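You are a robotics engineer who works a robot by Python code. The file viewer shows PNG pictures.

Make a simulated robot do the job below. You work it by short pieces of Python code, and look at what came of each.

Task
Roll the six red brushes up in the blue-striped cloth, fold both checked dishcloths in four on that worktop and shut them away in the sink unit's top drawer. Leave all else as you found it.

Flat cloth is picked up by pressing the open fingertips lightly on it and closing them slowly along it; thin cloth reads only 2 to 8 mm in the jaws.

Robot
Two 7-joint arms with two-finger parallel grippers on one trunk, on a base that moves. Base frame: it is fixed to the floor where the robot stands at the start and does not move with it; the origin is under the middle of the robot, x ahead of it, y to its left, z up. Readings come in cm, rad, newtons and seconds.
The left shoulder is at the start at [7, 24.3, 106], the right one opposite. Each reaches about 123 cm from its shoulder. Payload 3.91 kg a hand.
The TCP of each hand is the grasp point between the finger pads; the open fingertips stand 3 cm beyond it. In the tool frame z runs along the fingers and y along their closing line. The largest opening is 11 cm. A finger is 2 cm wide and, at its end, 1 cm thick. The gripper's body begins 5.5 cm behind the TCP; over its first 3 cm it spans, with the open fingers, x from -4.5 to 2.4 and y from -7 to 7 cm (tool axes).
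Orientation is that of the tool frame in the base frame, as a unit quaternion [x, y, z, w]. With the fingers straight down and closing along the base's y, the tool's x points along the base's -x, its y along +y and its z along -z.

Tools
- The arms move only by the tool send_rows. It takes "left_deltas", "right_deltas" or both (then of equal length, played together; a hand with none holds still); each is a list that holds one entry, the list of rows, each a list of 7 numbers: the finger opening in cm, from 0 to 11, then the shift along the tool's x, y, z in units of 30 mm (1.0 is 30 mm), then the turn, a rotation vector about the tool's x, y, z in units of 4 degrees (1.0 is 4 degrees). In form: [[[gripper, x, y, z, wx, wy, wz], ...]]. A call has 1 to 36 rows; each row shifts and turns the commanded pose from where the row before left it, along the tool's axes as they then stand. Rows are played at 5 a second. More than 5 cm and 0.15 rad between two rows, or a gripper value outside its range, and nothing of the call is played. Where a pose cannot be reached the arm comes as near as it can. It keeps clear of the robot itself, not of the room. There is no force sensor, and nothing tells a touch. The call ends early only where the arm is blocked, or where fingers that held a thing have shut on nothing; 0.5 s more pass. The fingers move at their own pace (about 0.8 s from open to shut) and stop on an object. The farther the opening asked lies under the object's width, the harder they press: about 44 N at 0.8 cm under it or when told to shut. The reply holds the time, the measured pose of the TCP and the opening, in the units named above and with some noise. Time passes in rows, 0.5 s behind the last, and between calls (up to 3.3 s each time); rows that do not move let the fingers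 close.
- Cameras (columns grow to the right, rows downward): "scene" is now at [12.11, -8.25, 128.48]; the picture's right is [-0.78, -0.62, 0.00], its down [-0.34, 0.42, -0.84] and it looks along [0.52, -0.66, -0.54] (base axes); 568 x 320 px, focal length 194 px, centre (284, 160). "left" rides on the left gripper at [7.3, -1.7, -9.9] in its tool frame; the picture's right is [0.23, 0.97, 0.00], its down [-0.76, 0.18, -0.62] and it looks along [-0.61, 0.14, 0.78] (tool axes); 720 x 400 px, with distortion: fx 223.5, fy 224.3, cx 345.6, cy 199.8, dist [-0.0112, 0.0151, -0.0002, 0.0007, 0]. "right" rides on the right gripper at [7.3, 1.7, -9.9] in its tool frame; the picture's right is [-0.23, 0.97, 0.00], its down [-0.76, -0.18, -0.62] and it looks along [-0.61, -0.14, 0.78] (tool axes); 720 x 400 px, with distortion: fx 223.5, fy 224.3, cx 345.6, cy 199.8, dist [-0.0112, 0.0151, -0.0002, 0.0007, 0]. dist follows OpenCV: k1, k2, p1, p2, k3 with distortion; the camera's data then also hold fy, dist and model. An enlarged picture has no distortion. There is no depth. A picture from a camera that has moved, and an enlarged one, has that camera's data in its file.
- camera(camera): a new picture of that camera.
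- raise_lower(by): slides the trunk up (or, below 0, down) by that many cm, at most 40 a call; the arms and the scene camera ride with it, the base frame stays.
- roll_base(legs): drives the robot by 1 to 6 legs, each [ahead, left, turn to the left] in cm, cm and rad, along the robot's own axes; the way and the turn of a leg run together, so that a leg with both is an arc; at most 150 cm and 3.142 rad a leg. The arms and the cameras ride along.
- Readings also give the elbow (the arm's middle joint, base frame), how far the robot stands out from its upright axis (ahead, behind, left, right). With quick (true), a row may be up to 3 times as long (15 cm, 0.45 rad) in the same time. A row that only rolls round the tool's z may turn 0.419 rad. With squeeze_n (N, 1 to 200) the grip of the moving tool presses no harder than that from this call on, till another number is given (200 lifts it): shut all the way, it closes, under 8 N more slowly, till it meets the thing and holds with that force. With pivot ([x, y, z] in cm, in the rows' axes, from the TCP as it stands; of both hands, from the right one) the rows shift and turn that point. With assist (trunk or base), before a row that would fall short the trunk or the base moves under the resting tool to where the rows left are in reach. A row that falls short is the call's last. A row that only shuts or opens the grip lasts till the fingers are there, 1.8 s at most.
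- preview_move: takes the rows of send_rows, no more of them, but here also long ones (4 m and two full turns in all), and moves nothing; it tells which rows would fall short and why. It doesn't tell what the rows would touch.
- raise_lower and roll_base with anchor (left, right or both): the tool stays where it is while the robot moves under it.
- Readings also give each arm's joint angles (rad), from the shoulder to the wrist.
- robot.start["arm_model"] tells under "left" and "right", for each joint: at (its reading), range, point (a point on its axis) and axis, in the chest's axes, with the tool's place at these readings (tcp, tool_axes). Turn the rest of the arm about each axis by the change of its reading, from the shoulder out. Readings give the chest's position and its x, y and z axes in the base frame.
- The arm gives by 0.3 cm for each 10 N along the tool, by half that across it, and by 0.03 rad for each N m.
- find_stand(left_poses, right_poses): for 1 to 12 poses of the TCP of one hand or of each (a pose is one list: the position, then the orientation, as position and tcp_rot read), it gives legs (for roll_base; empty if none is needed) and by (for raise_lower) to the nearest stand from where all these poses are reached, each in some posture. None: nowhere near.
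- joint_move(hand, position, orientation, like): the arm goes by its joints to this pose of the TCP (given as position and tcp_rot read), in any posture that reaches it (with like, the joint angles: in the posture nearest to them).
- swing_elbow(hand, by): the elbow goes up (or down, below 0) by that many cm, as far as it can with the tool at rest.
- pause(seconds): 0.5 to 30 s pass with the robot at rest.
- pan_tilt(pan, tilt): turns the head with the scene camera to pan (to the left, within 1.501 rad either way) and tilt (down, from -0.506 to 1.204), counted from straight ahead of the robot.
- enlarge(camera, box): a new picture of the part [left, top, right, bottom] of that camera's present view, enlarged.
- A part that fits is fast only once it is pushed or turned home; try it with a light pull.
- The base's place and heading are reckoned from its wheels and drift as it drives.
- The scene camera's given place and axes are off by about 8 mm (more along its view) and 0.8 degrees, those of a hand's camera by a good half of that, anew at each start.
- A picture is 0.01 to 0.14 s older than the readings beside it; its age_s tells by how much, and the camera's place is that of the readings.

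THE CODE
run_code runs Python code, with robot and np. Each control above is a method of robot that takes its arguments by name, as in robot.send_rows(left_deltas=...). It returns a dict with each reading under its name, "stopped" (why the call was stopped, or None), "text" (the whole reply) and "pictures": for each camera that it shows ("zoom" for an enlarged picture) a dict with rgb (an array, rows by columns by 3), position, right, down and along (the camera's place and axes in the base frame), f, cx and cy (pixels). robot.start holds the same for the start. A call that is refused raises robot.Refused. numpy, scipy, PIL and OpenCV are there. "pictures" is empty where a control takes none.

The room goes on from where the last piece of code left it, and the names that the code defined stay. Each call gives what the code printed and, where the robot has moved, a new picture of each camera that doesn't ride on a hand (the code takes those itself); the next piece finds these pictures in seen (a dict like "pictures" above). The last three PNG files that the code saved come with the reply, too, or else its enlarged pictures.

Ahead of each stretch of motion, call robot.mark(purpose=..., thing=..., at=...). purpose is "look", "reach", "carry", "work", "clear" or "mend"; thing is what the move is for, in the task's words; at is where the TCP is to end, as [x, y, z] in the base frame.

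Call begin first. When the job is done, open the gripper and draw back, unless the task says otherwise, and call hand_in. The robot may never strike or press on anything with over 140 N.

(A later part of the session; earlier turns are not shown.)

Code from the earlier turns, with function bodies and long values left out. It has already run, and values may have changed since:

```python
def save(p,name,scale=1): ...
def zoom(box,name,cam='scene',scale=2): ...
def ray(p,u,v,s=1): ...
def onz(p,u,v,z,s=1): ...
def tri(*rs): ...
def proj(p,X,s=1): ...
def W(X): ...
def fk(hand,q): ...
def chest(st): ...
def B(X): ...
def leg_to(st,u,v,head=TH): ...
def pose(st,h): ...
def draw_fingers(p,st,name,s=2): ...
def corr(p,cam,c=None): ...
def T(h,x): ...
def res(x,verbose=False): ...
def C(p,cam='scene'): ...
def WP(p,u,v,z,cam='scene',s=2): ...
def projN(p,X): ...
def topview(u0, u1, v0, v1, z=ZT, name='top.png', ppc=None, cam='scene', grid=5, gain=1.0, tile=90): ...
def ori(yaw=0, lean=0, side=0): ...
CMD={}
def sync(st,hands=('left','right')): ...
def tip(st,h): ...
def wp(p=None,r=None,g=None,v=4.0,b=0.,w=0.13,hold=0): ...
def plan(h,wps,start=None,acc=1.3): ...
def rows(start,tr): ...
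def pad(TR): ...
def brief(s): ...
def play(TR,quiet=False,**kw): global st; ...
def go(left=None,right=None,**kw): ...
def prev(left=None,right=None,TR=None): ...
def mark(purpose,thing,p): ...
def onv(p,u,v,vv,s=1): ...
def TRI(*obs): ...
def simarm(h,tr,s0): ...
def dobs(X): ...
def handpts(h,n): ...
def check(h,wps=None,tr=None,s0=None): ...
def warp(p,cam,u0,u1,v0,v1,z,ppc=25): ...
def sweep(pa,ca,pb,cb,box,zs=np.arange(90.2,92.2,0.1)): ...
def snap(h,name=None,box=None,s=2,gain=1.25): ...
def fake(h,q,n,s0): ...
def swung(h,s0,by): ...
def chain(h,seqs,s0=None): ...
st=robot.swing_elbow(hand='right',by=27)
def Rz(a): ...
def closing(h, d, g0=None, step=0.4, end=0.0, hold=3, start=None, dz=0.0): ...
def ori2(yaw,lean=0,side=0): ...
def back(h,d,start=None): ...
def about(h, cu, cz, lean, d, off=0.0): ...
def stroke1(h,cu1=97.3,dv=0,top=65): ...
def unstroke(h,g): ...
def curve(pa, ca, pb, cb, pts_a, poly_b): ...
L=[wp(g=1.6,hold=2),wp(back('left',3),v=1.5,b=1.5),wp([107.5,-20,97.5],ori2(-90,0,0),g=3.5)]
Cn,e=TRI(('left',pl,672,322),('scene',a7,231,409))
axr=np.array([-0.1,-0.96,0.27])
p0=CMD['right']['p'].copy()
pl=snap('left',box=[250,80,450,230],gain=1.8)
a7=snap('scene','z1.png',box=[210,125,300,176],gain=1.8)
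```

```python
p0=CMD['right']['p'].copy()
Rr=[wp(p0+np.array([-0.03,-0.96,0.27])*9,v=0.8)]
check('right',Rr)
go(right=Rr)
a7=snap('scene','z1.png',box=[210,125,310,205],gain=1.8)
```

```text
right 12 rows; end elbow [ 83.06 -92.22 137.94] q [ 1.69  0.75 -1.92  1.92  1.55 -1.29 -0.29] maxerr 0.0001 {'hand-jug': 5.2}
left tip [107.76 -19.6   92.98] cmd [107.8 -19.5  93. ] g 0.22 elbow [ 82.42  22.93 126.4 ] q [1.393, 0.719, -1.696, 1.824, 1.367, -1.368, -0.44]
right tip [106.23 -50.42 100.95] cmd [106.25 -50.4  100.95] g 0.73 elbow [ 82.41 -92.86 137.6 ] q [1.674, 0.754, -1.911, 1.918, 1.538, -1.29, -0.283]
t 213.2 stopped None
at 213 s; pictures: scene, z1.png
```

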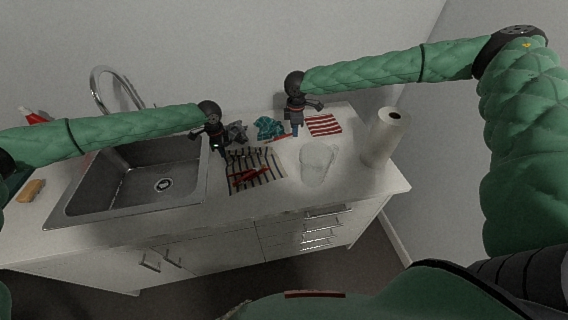

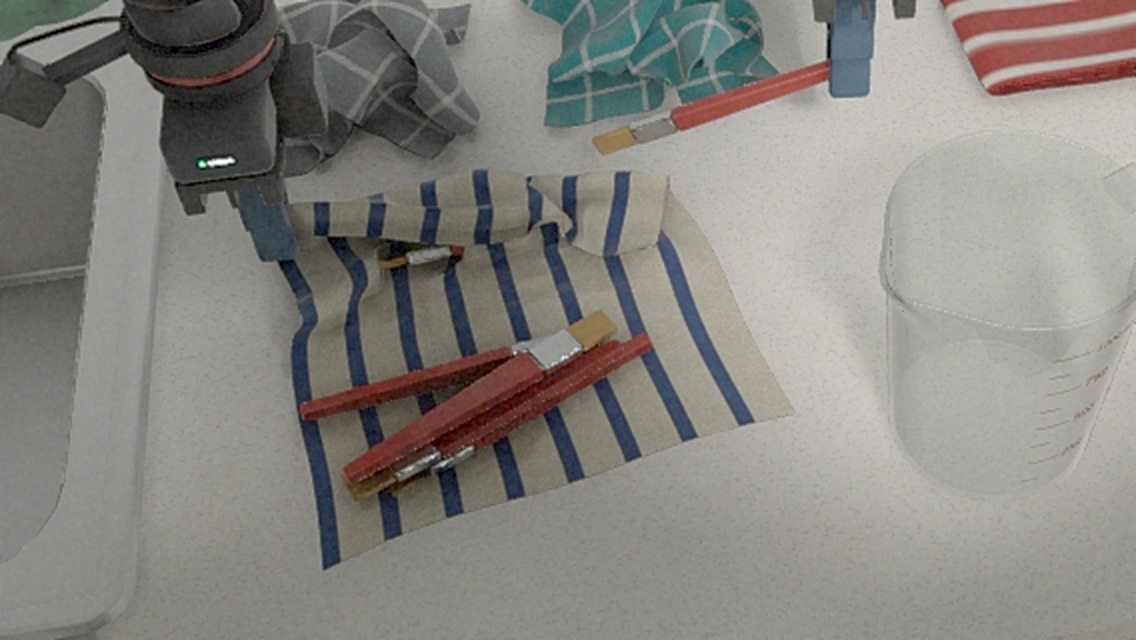

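```python
_=topview(82,116,-12,-52,z=91.6,ppc=28,gain=1.5,grid=2)
pr=snap('right',box=[200,40,640,280],gain=1.5)
```

```text
top.png px/cm 28 u=116-y/ppc v=-12-x/ppc
at 213 s; pictures: top.png, r.png
```

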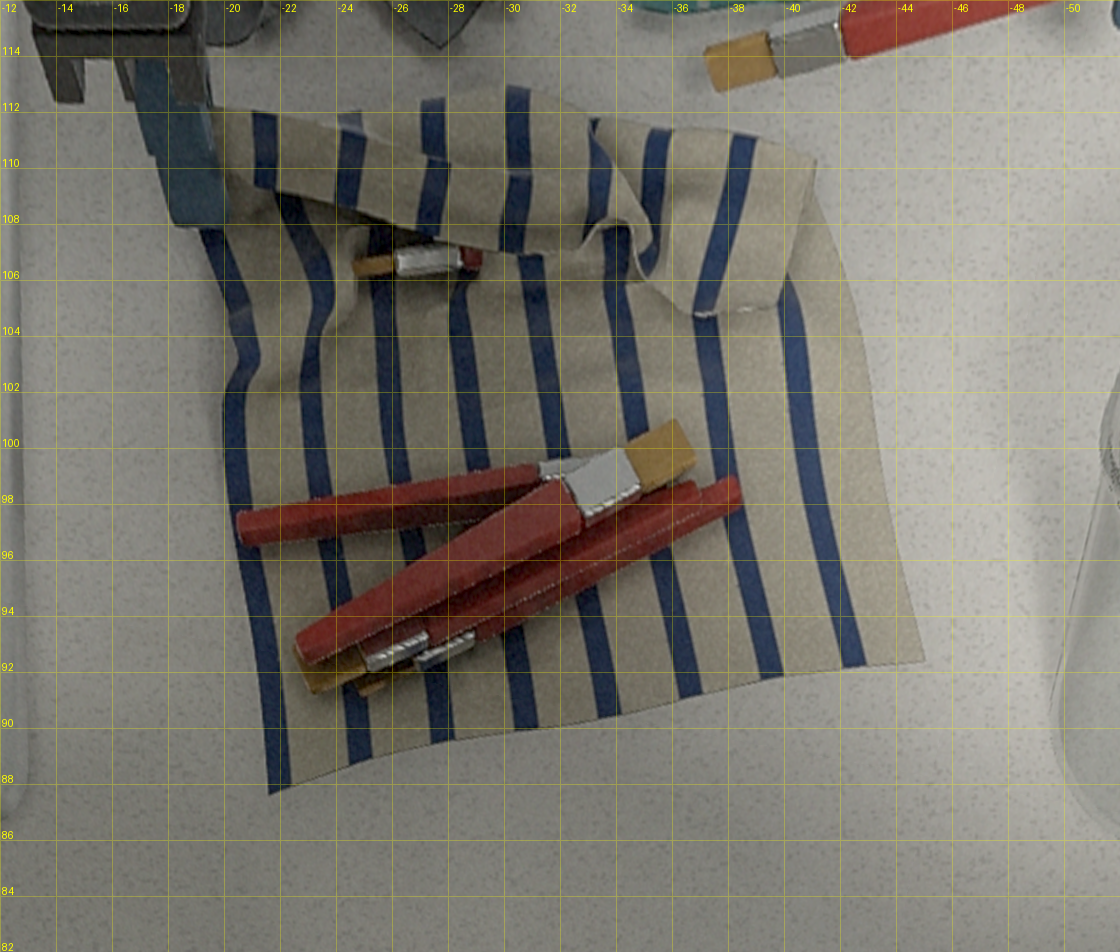

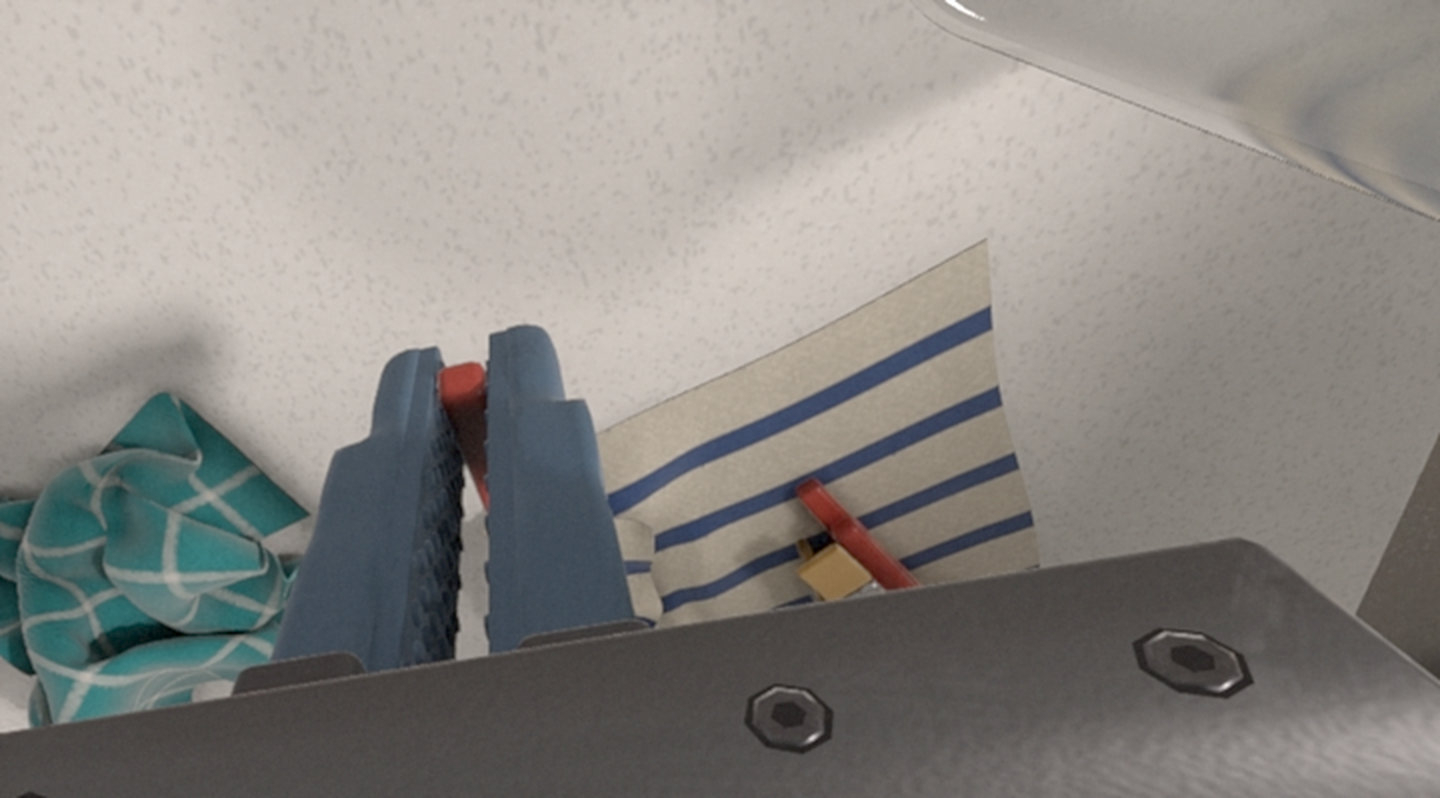

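```python
def ori3(yaw,lean=0,side=0,rot=0): return Rz(rot)*ori2(yaw,lean,side)
sync(st,['right'])
Rr=[wp([103,-39,98],ori3(90,0,-10,10),b=3),wp([102.6,-37.4,91.65],ori3(90,0,-15,11),v=1.5),wp(g=1.8,hold=3),wp([102.8,-38,96],v=2,b=1.5),wp([106,-39.8,97],ori2(90,0,5),g=3.2)]
check('right',Rr)
mark('mend','red brush',[102.6,-37.4,91.65])
go(right=Rr)
pr=snap('right',box=[250,60,450,230],gain=1.5)
a7=snap('scene','z1.png',box=[218,138,298,195],gain=1.8)
```

```text
right 20 rows; end elbow [ 89.7  -82.04 136.36] q [ 1.63  0.53 -1.93  1.83  1.51 -1.32 -0.26] maxerr 0.0001 {'hand-jug': 4.6, 'arm-jug': 6.0, 'arm-roll': 4.2}
left tip [107.77 -19.5   92.95] cmd [107.8 -19.5  93. ] g 0.22 elbow [ 82.38  23.03 126.3 ] q [1.395, 0.719, -1.695, 1.827, 1.368, -1.37, -0.438]
right tip [105.99 -39.84  96.97] cmd [106.  -39.8  97. ] g 3.23 elbow [ 89.05 -82.52 136.4 ] q [1.642, 0.527, -1.943, 1.841, 1.501, -1.314, -0.246]
t 218.5 stopped None
at 219 s; pictures: scene, r.png, z1.png
```

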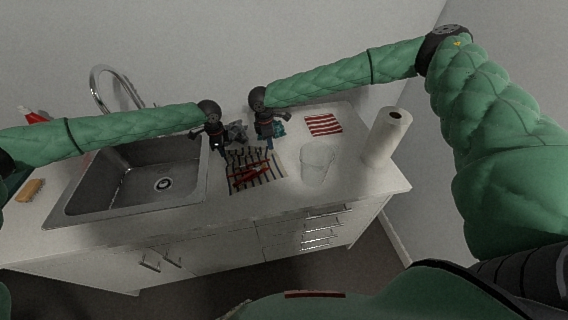

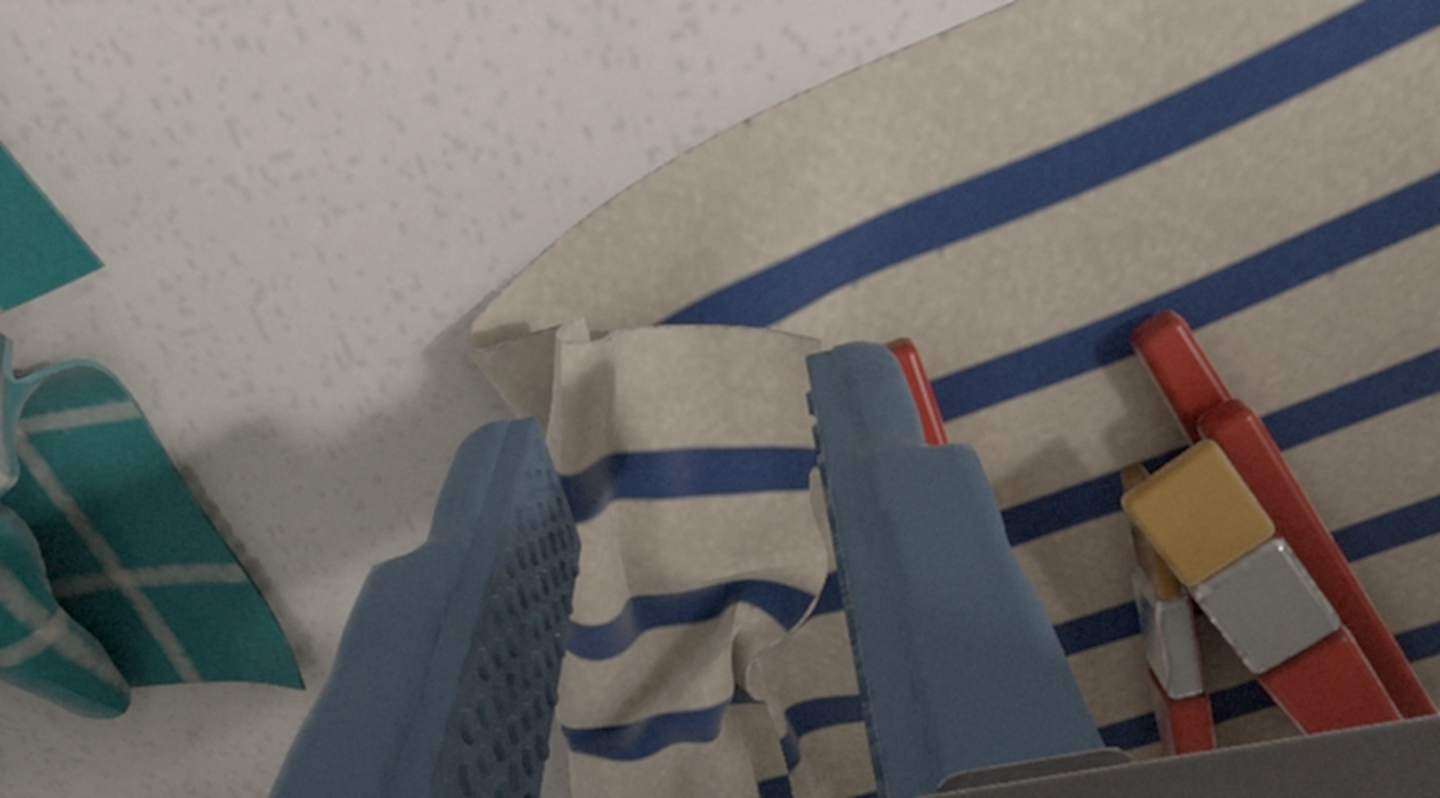

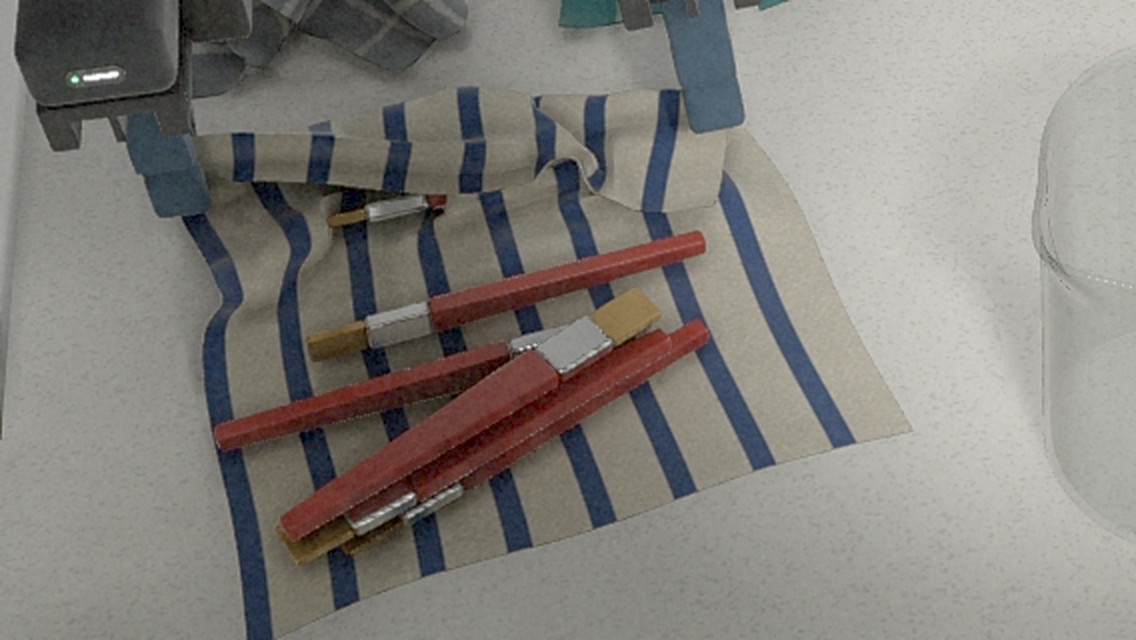

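```python
sync(st,['right'])
Rr=[wp([105.3,-41.9,93.5],ori2(90,0,0),g=0.0,v=1.5,b=1),wp([105.3,-41.9,90.95],v=0.8)]
L=[wp(hold=5),wp([109.5,-19.3,94.8],v=1.2,b=1),wp([112.3,-19.2,93],v=1.2),wp(g=1.8,hold=3),wp([112.3,-19.3,96.5],v=2,b=2),wp([106.3,-26,96.5],g=1.7)]
check('right',Rr)
go(left=L,right=Rr)
pl=snap('left',box=[250,60,450,230],gain=1.8)
a7=snap('scene','z1.png',box=[218,138,298,195],gain=1.8)
```

```text
right 7 rows; end elbow [ 88.16 -84.92 132.45] q [ 1.56  0.59 -1.96  1.84  1.45 -1.19 -0.29] maxerr 0.0001 {'hand-jug': 4.7, 'arm-jug': 7.2, 'arm-roll': 6.5}
left tip [106.25 -26.05  96.43] cmd [106.3 -26.   96.5] g 1.8 elbow [ 85.25  19.24 127.1 ] q [1.422, 0.634, -1.67, 1.852, 1.396, -1.422, -0.339]
right tip [105.31 -41.94  91.22] cmd [105.3  -41.9   90.95] g 0.0 elbow [ 87.69 -85.25 133.  ] q [1.574, 0.583, -1.969, 1.841, 1.457, -1.185, -0.283]
t 223.4 stopped None
at 224 s; pictures: scene, l.png, z1.png
```

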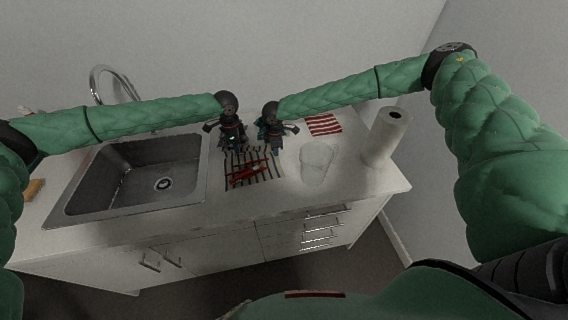

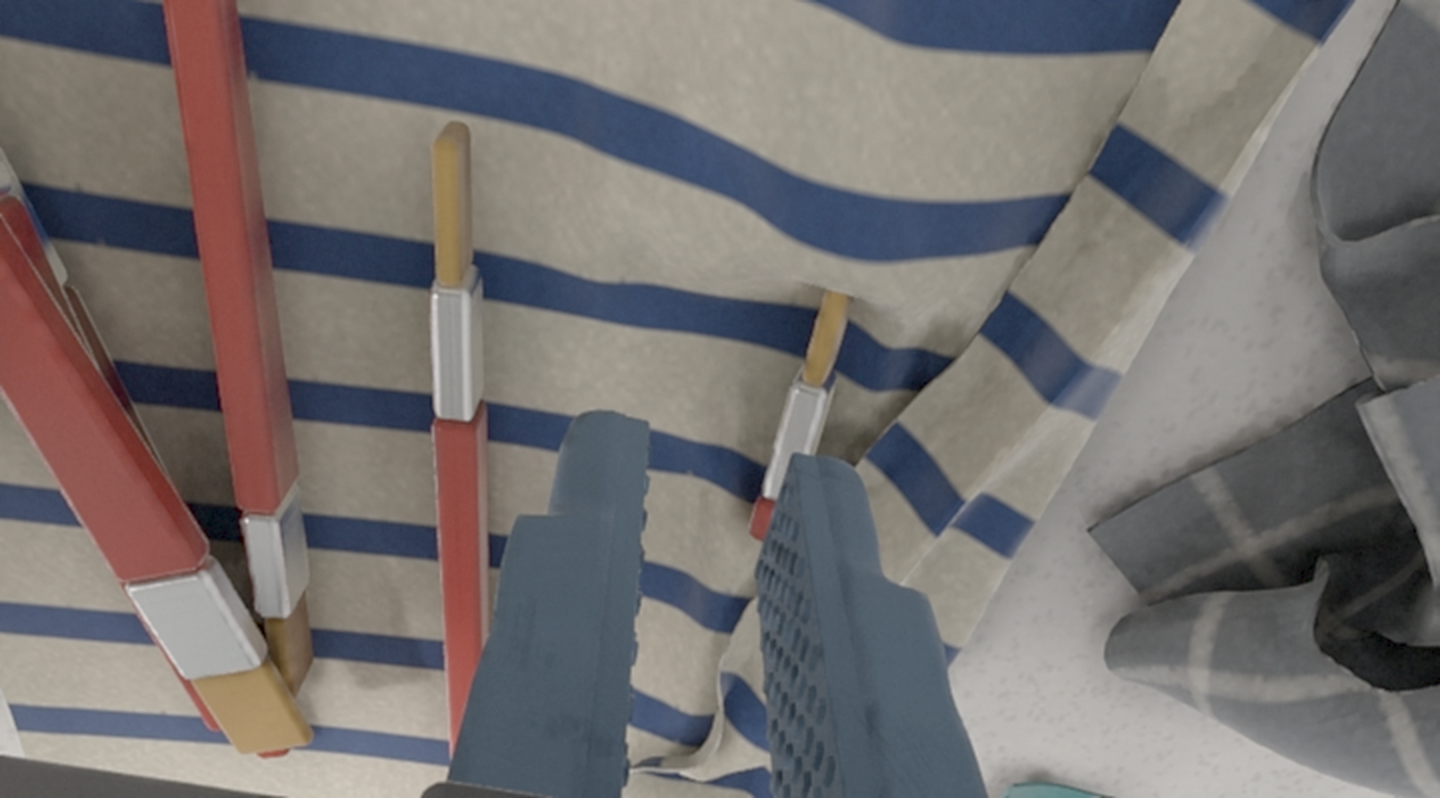

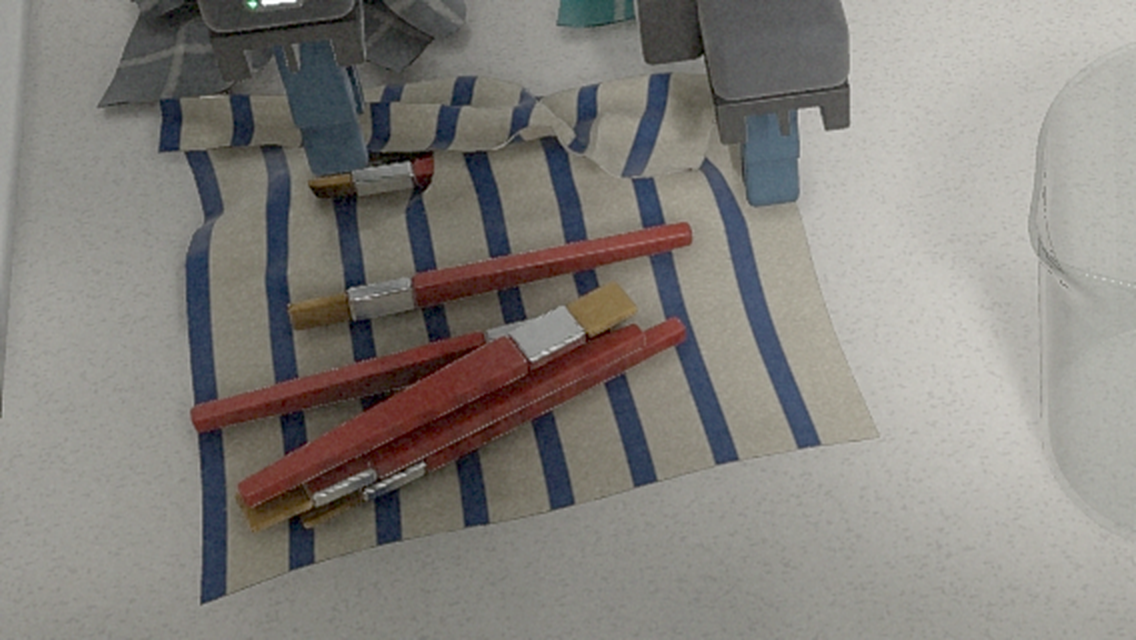

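```python
A_,e=TRI(('left',pl,807,385),('scene',a7,353,170)); B_,e2=TRI(('left',pl,773,497),('scene',a7,411,163)); print(A_,e,B_,e2,TRI(('left',pl,836,297),('scene',a7,309,182)))
yl=np.degrees(np.arctan2(B_[1]-A_[1],B_[0]-A_[0])); g=(A_+B_)/2; g[2]-=0.5; print(yl,g)
sync(st,['left'])
go(left=[wp(g+[0,0,1.5],ori2(yl,0,0),v=1.5,b=0.7),wp(g,v=0.8),wp(g=0)],squeeze_n=30)
pl=snap('left',box=[280,90,420,210],gain=1.8)
```

```text
[107.88 -25.85  92.64] [0.09, 0.09] [107.93 -28.09  92.53] [0.08, 0.08] (array([107.83, -24.23,  92.51]), [0.07, 0.07])
-88.61949071718075 [107.91 -26.97  92.09]
left tip [107.92 -26.86  92.11] cmd [107.91 -26.97  92.09] g 0.73 elbow [ 85.98  17.49 125.2 ] q [1.388, 0.597, -1.7, 1.782, 1.354, -1.375, -0.335]
right tip [105.31 -41.94  91.22] cmd [105.3  -41.9   90.95] g 0.0 elbow [ 87.6  -85.28 132.9 ] q [1.574, 0.583, -1.969, 1.841, 1.457, -1.185, -0.283]
t 226.2 stopped None
at 226 s; pictures: scene, l.png
```

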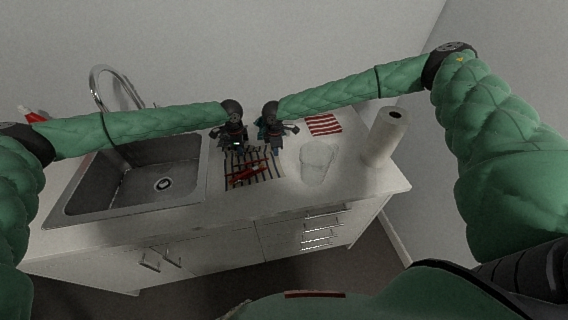

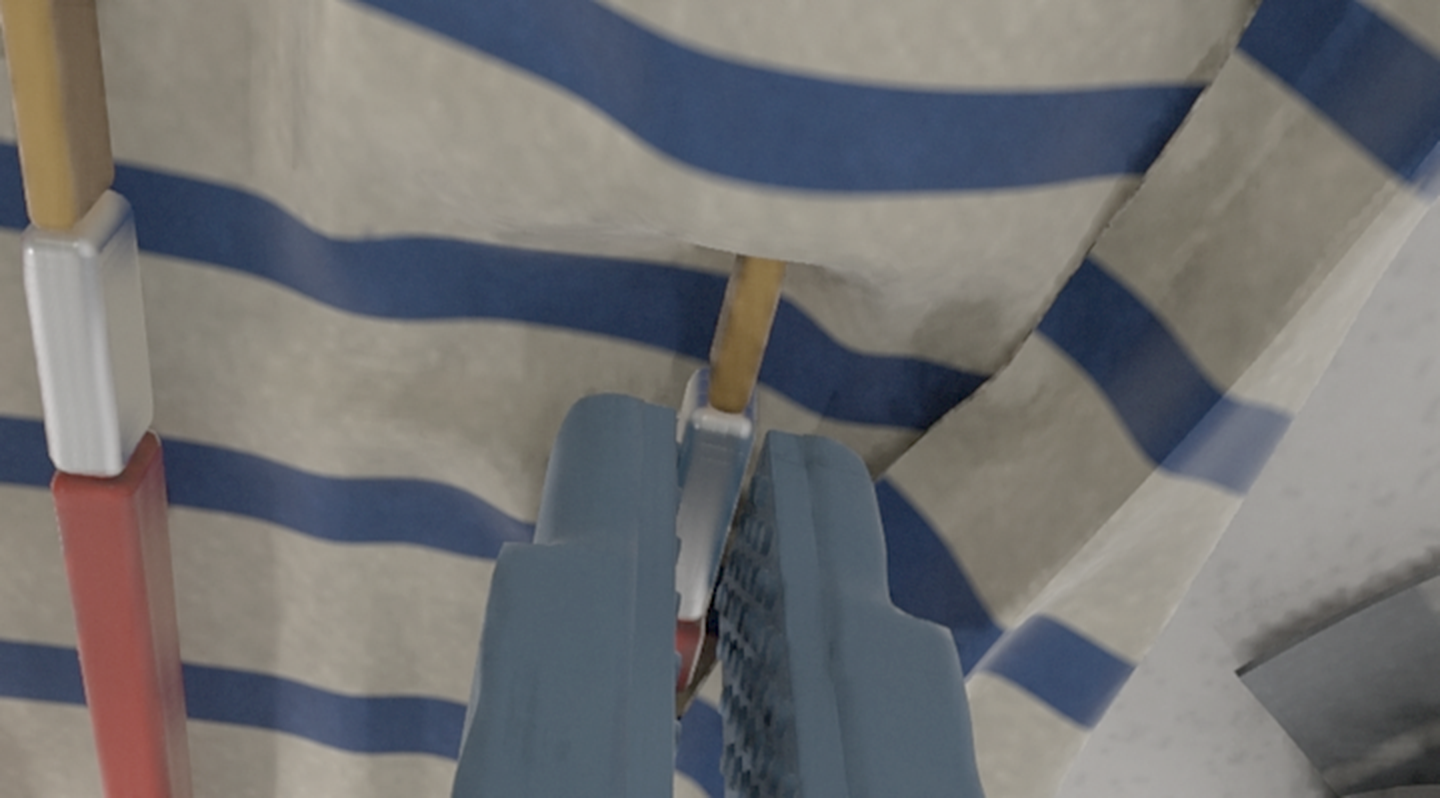

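```python
p0=CMD['left']['p'].copy()
go(left=[wp(p0+[0,-1.6,0.1],v=0.6,b=0.3),wp(p0+[0,-1.8,3.0],v=1.0)])
pl=snap('left',box=[250,60,450,220],gain=1.8)
a7=snap('scene','z1.png',box=[218,138,298,195],gain=1.8)
```

```text
left tip [107.99 -28.68  95.12] cmd [107.91 -28.77  95.09] g 0.73 elbow [ 86.76  16.4  126.2 ] q [1.41, 0.574, -1.674, 1.789, 1.381, -1.415, -0.316]
right tip [105.31 -41.95  91.22] cmd [105.3  -41.9   90.95] g 0.0 elbow [ 87.6  -85.28 132.9 ] q [1.576, 0.583, -1.969, 1.841, 1.457, -1.185, -0.283]
t 228.2 stopped None
at 229 s; pictures: scene, l.png, z1.png
```

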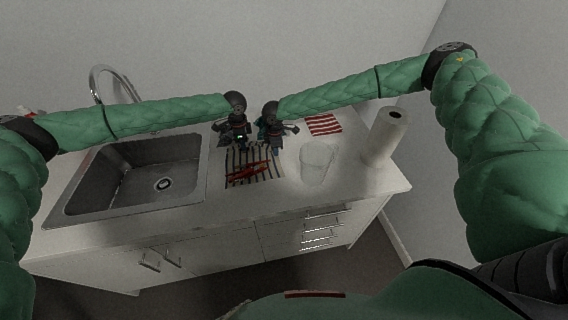

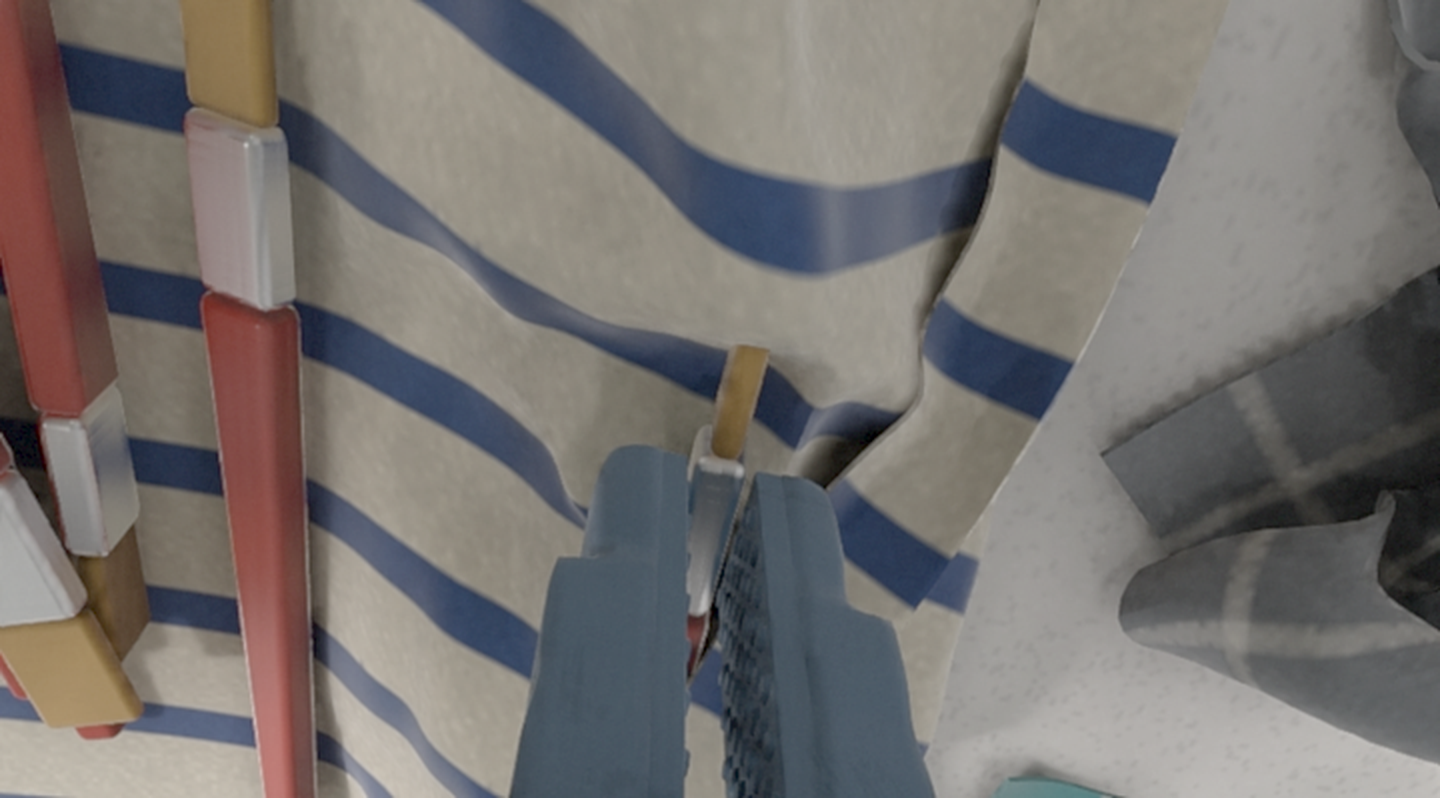

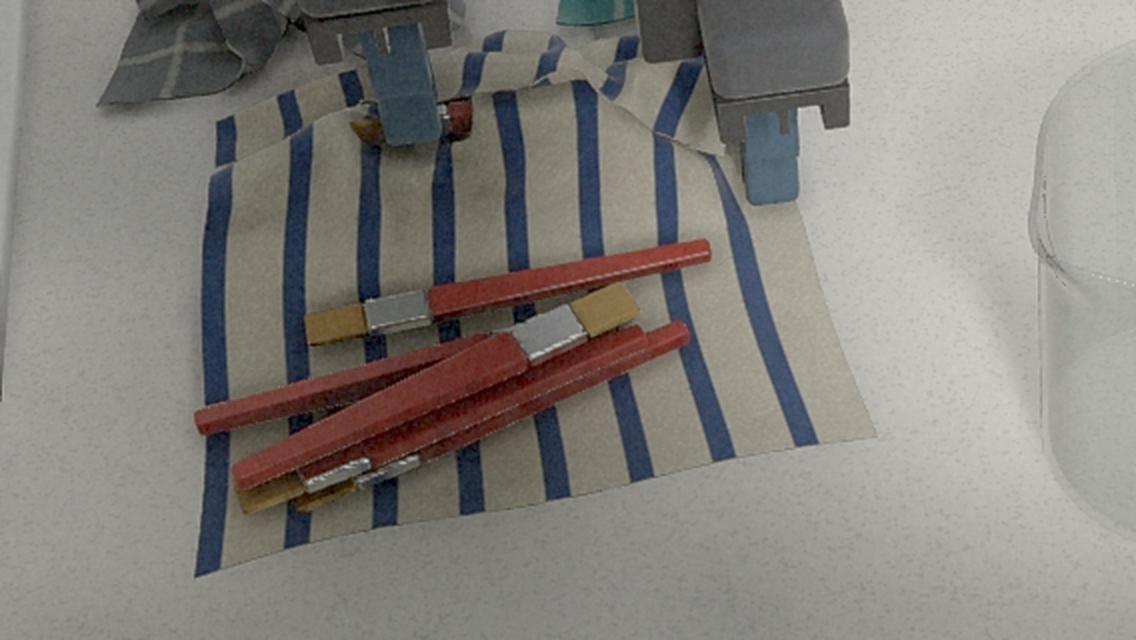

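```python
p0=CMD['left']['p'].copy()
L=[wp(p0+[0,2.0,1.0],ori2(-89,50,-8),v=1.0,w=0.12)]
prev(left=L)
go(left=L)
pl=snap('left',box=[250,60,450,220],gain=1.8)
a7=snap('scene','z1.png',box=[218,132,298,189],gain=1.8)
```

```text
9 rows; every row is in reach
left tip [107.92 -26.72  96.13] cmd [107.91 -26.77  96.09] g 0.73 elbow [ 85.87  17.76 125.5 ] q [1.408, 0.6, -1.887, 2.093, 0.36, -1.524, 0.225]
right tip [105.31 -41.95  91.22] cmd [105.3  -41.9   90.95] g 0.0 elbow [ 87.69 -85.25 132.9 ] q [1.574, 0.583, -1.969, 1.84, 1.457, -1.185, -0.283]
t 232.3 stopped None
at 233 s; pictures: scene, l.png, z1.png
```

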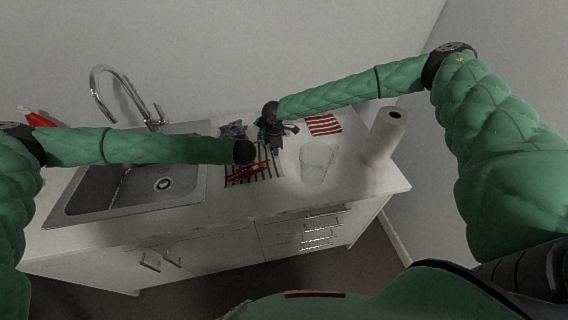

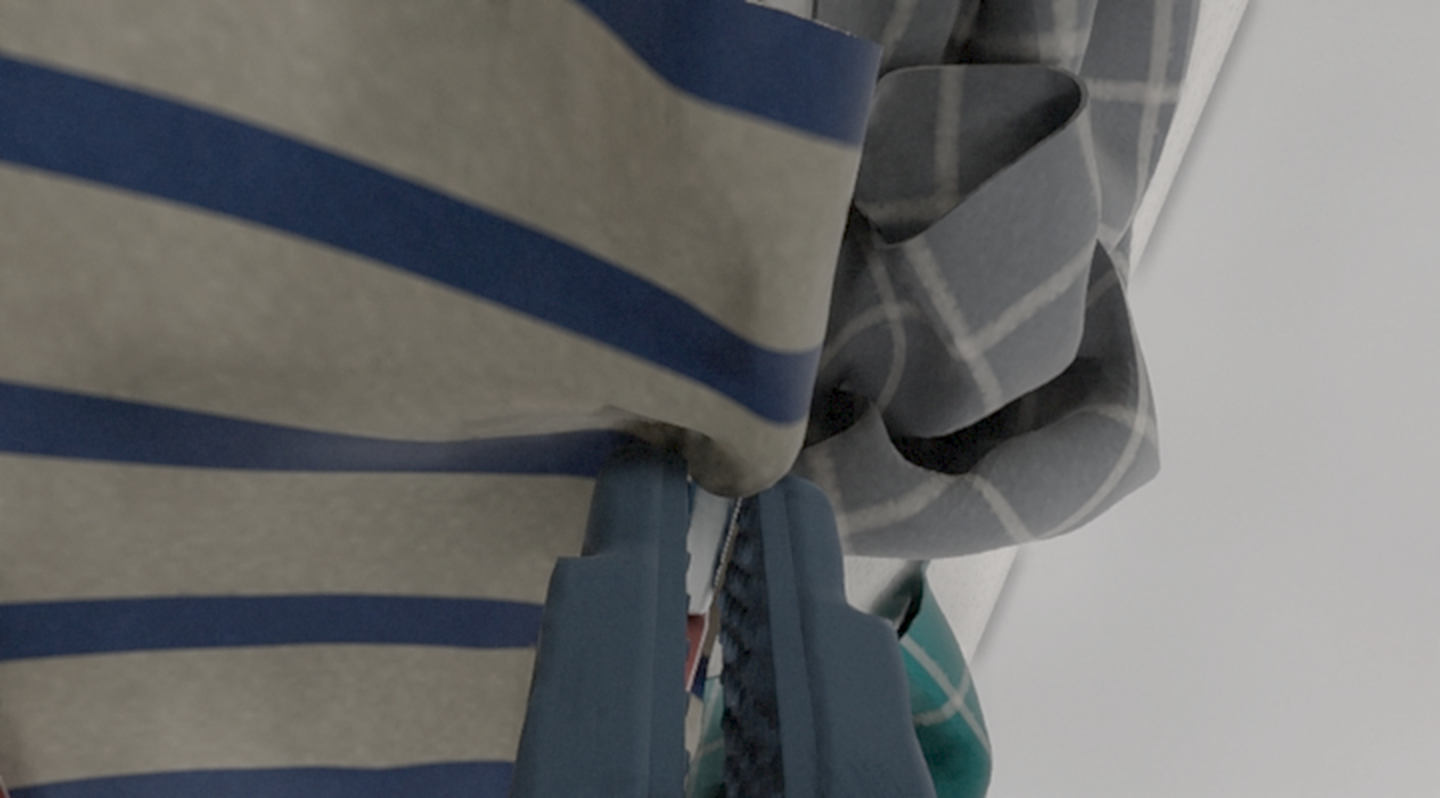

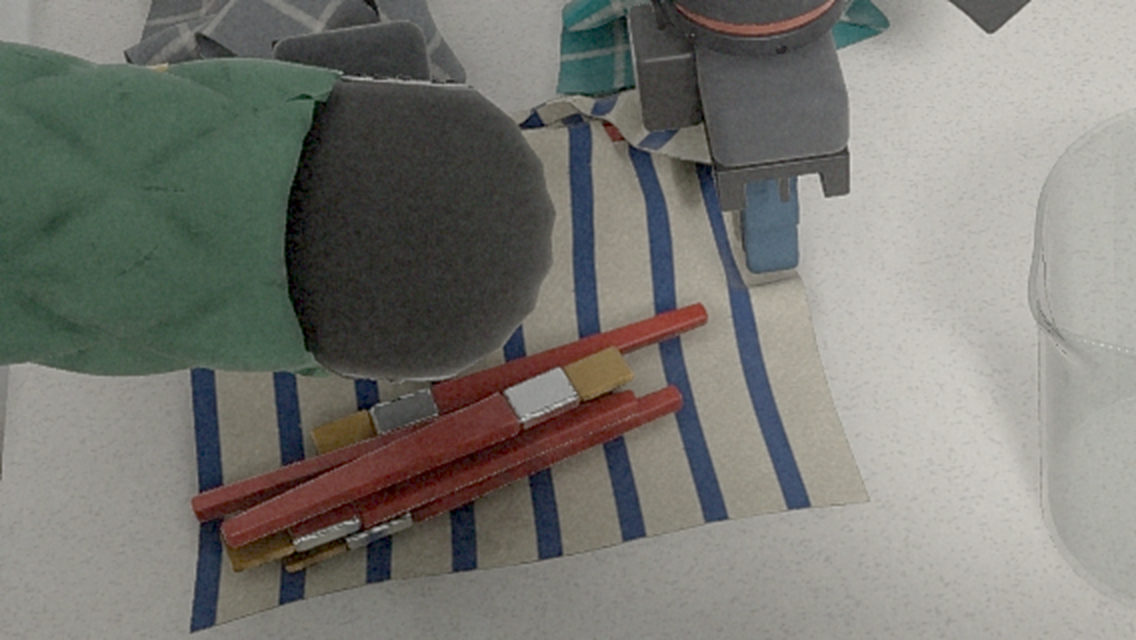

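```python
L=[wp([107.9,-26.2,94.3],ori2(-89,0,30),v=1.0,w=0.13)]
Rr=[wp([105.3,-42,96],v=2,b=2),wp([107.5,-40,102.5],ori2(90,0,0),g=1.5)]
prev(left=L,right=Rr)
go(left=L,right=Rr)
pr=snap('right',box=[250,70,450,230],gain=1.5)
a7=snap('scene','z1.png',box=[218,128,298,185],gain=1.8)
```

```text
11 rows; every row is in reach
left tip [107.97 -26.16  94.29] cmd [107.9 -26.2  94.3] g 0.73 elbow [ 79.96  25.7  125.3 ] q [1.36, 0.784, -1.679, 1.826, 1.653, -0.906, -0.614]
right tip [107.53 -40.   102.49] cmd [107.5 -40.  102.5] g 1.5 elbow [ 87.72 -84.8  138.3 ] q [1.681, 0.574, -1.881, 1.841, 1.59, -1.302, -0.312]
t 239.6 stopped None
at 240 s; pictures: scene, r.png, z1.png
```

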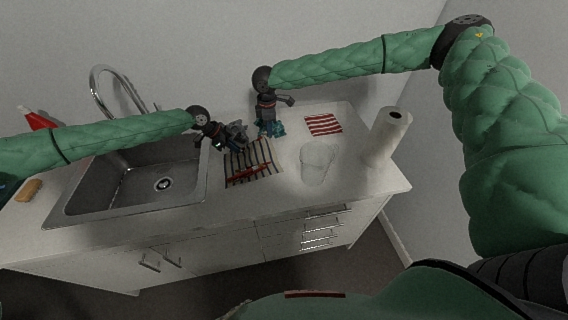

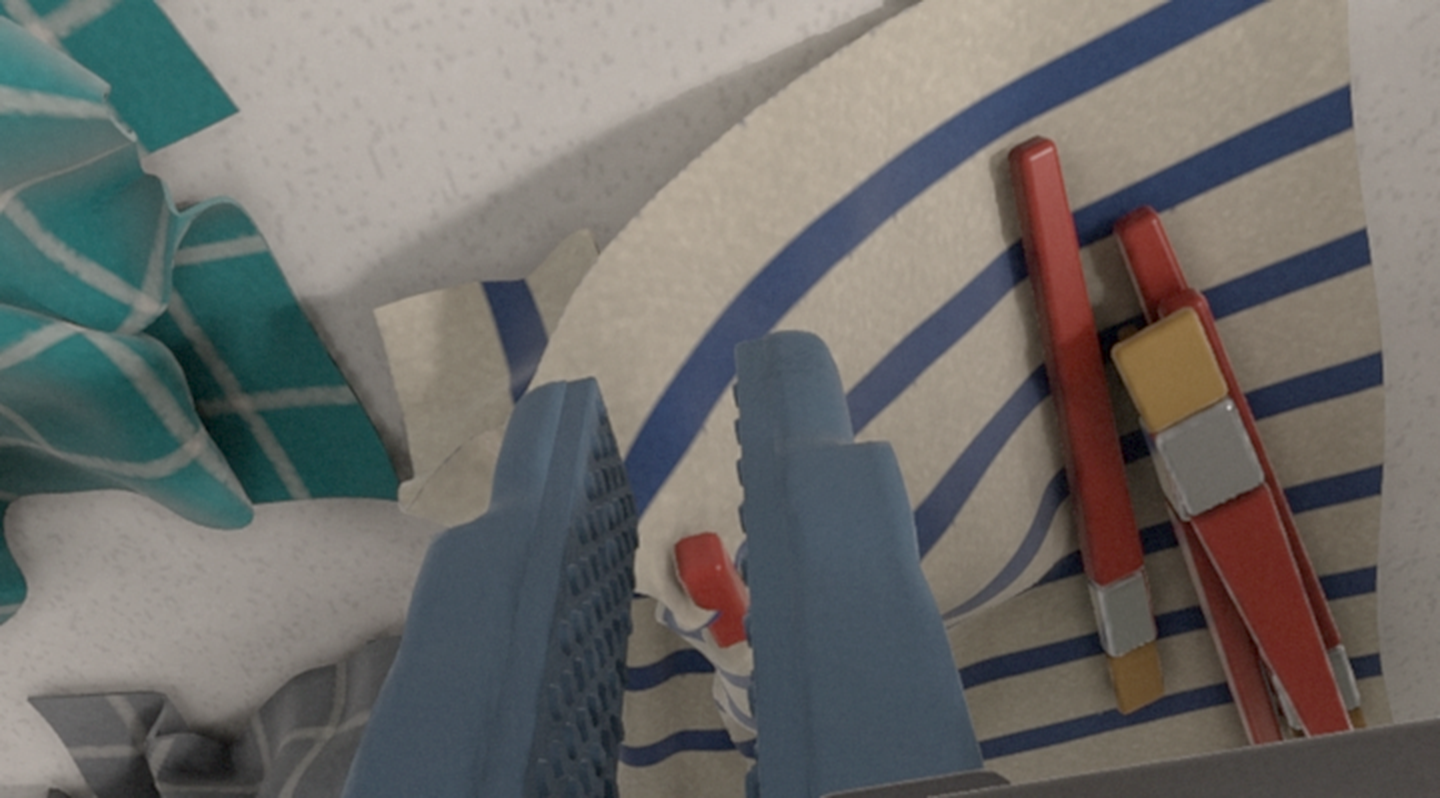

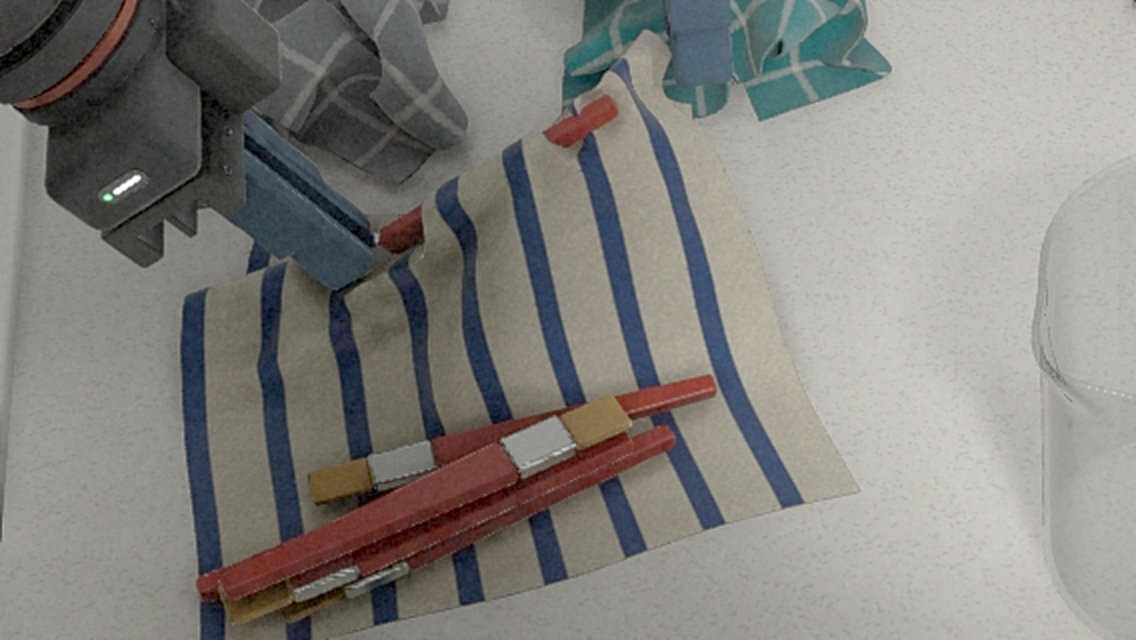

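```python
E,e=TRI(('right',pr,699,552),('scene',a7,607,97)); print(E,e)
F,e=TRI(('right',pr,733,645),('scene',a7,545,129)); print(F,e)
print(TRI(('right',pr,640,505),('scene',a7,615,62)), 'far corner',WP(pr,375,310,91.1,'right'))
print(WP(a7,420,208,95.6),tip(st,'left'))
```

```text
[108.2  -36.67 100.14] [0.14, 0.14]
[108.14 -34.14  99.15] [0.0, 0.0]
(array([109.03, -37.49, 100.64]), [0.61, 0.61]) far corner [114.84 -38.65  91.1 ]
[108.51 -28.96  95.6 ] [107.97 -26.16  94.29]
at 240 s; pictures: none, as the robot has not moved
```

```python
sync(st,['right'])
go(right=[wp([108.2,-38.3,101.5],v=1.2,b=0.5),wp([108.2,-38.3,98.6],v=0.8,b=0.3),wp([108.2,-35.9,98.6],v=0.7)])
pr=snap('right',box=[280,90,420,220],gain=1.5)
a7=snap('scene','z1.png',box=[228,128,284,160],gain=1.8)
```

```text
left tip [107.99 -26.05  94.3 ] cmd [107.9 -26.2  94.3] g 0.73 elbow [ 80.    25.61 125.3 ] q [1.363, 0.784, -1.681, 1.826, 1.655, -0.913, -0.62]
right tip [108.2  -35.91  98.55] cmd [108.2 -35.9  98.6] g 1.5 elbow [ 89.93 -80.74 136.2 ] q [1.635, 0.492, -1.895, 1.777, 1.562, -1.269, -0.283]
t 242.0 stopped None
at 242 s; pictures: scene, r.png, z1.png
```

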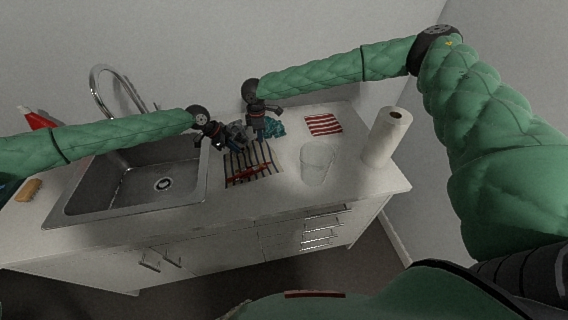

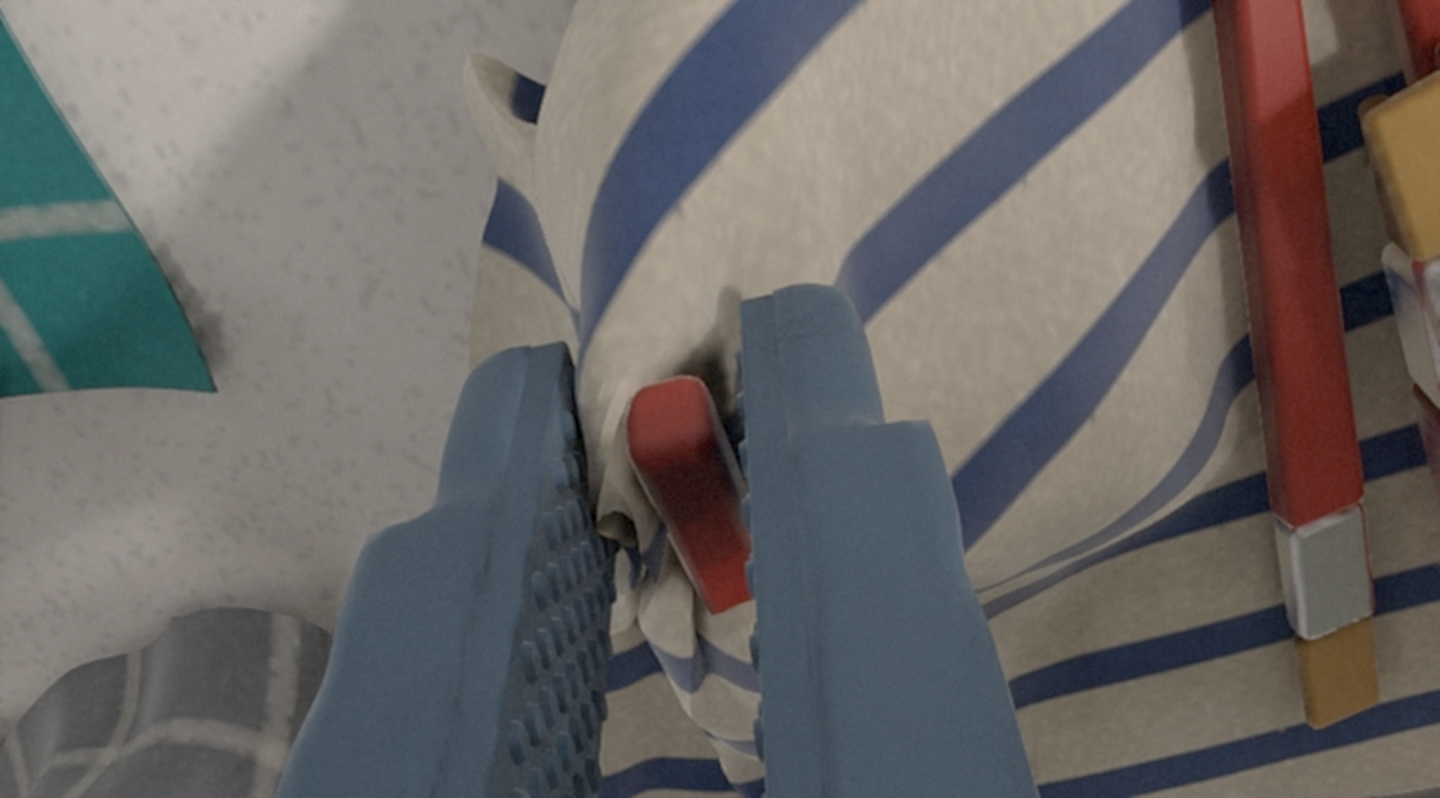

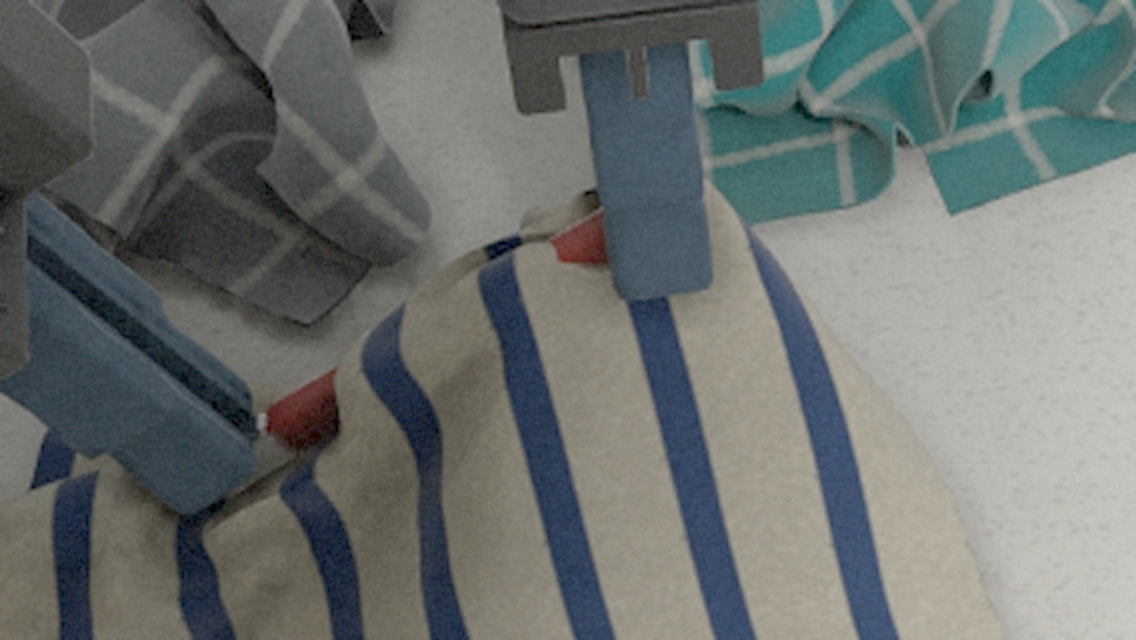

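```python
sync(st,['right'])
go(right=[wp([108.2,-36.0,100.9],v=1.2),wp([107.8,-36.2,100.9],v=1),wp([107.8,-36.2,98.9],v=0.6)])
pr=snap('right',box=[280,90,420,220],gain=1.5)
```

```text
left tip [107.93 -26.13  94.27] cmd [107.9 -26.2  94.3] g 0.73 elbow [ 80.    25.61 125.4 ] q [1.363, 0.782, -1.681, 1.824, 1.651, -0.913, -0.62]
right tip [107.86 -36.22  98.94] cmd [107.8 -36.2  98.9] g 1.52 elbow [ 89.68 -81.17 136.4 ] q [1.639, 0.499, -1.894, 1.789, 1.56, -1.272, -0.279]
t 243.8 stopped None
at 244 s; pictures: scene, r.png
```

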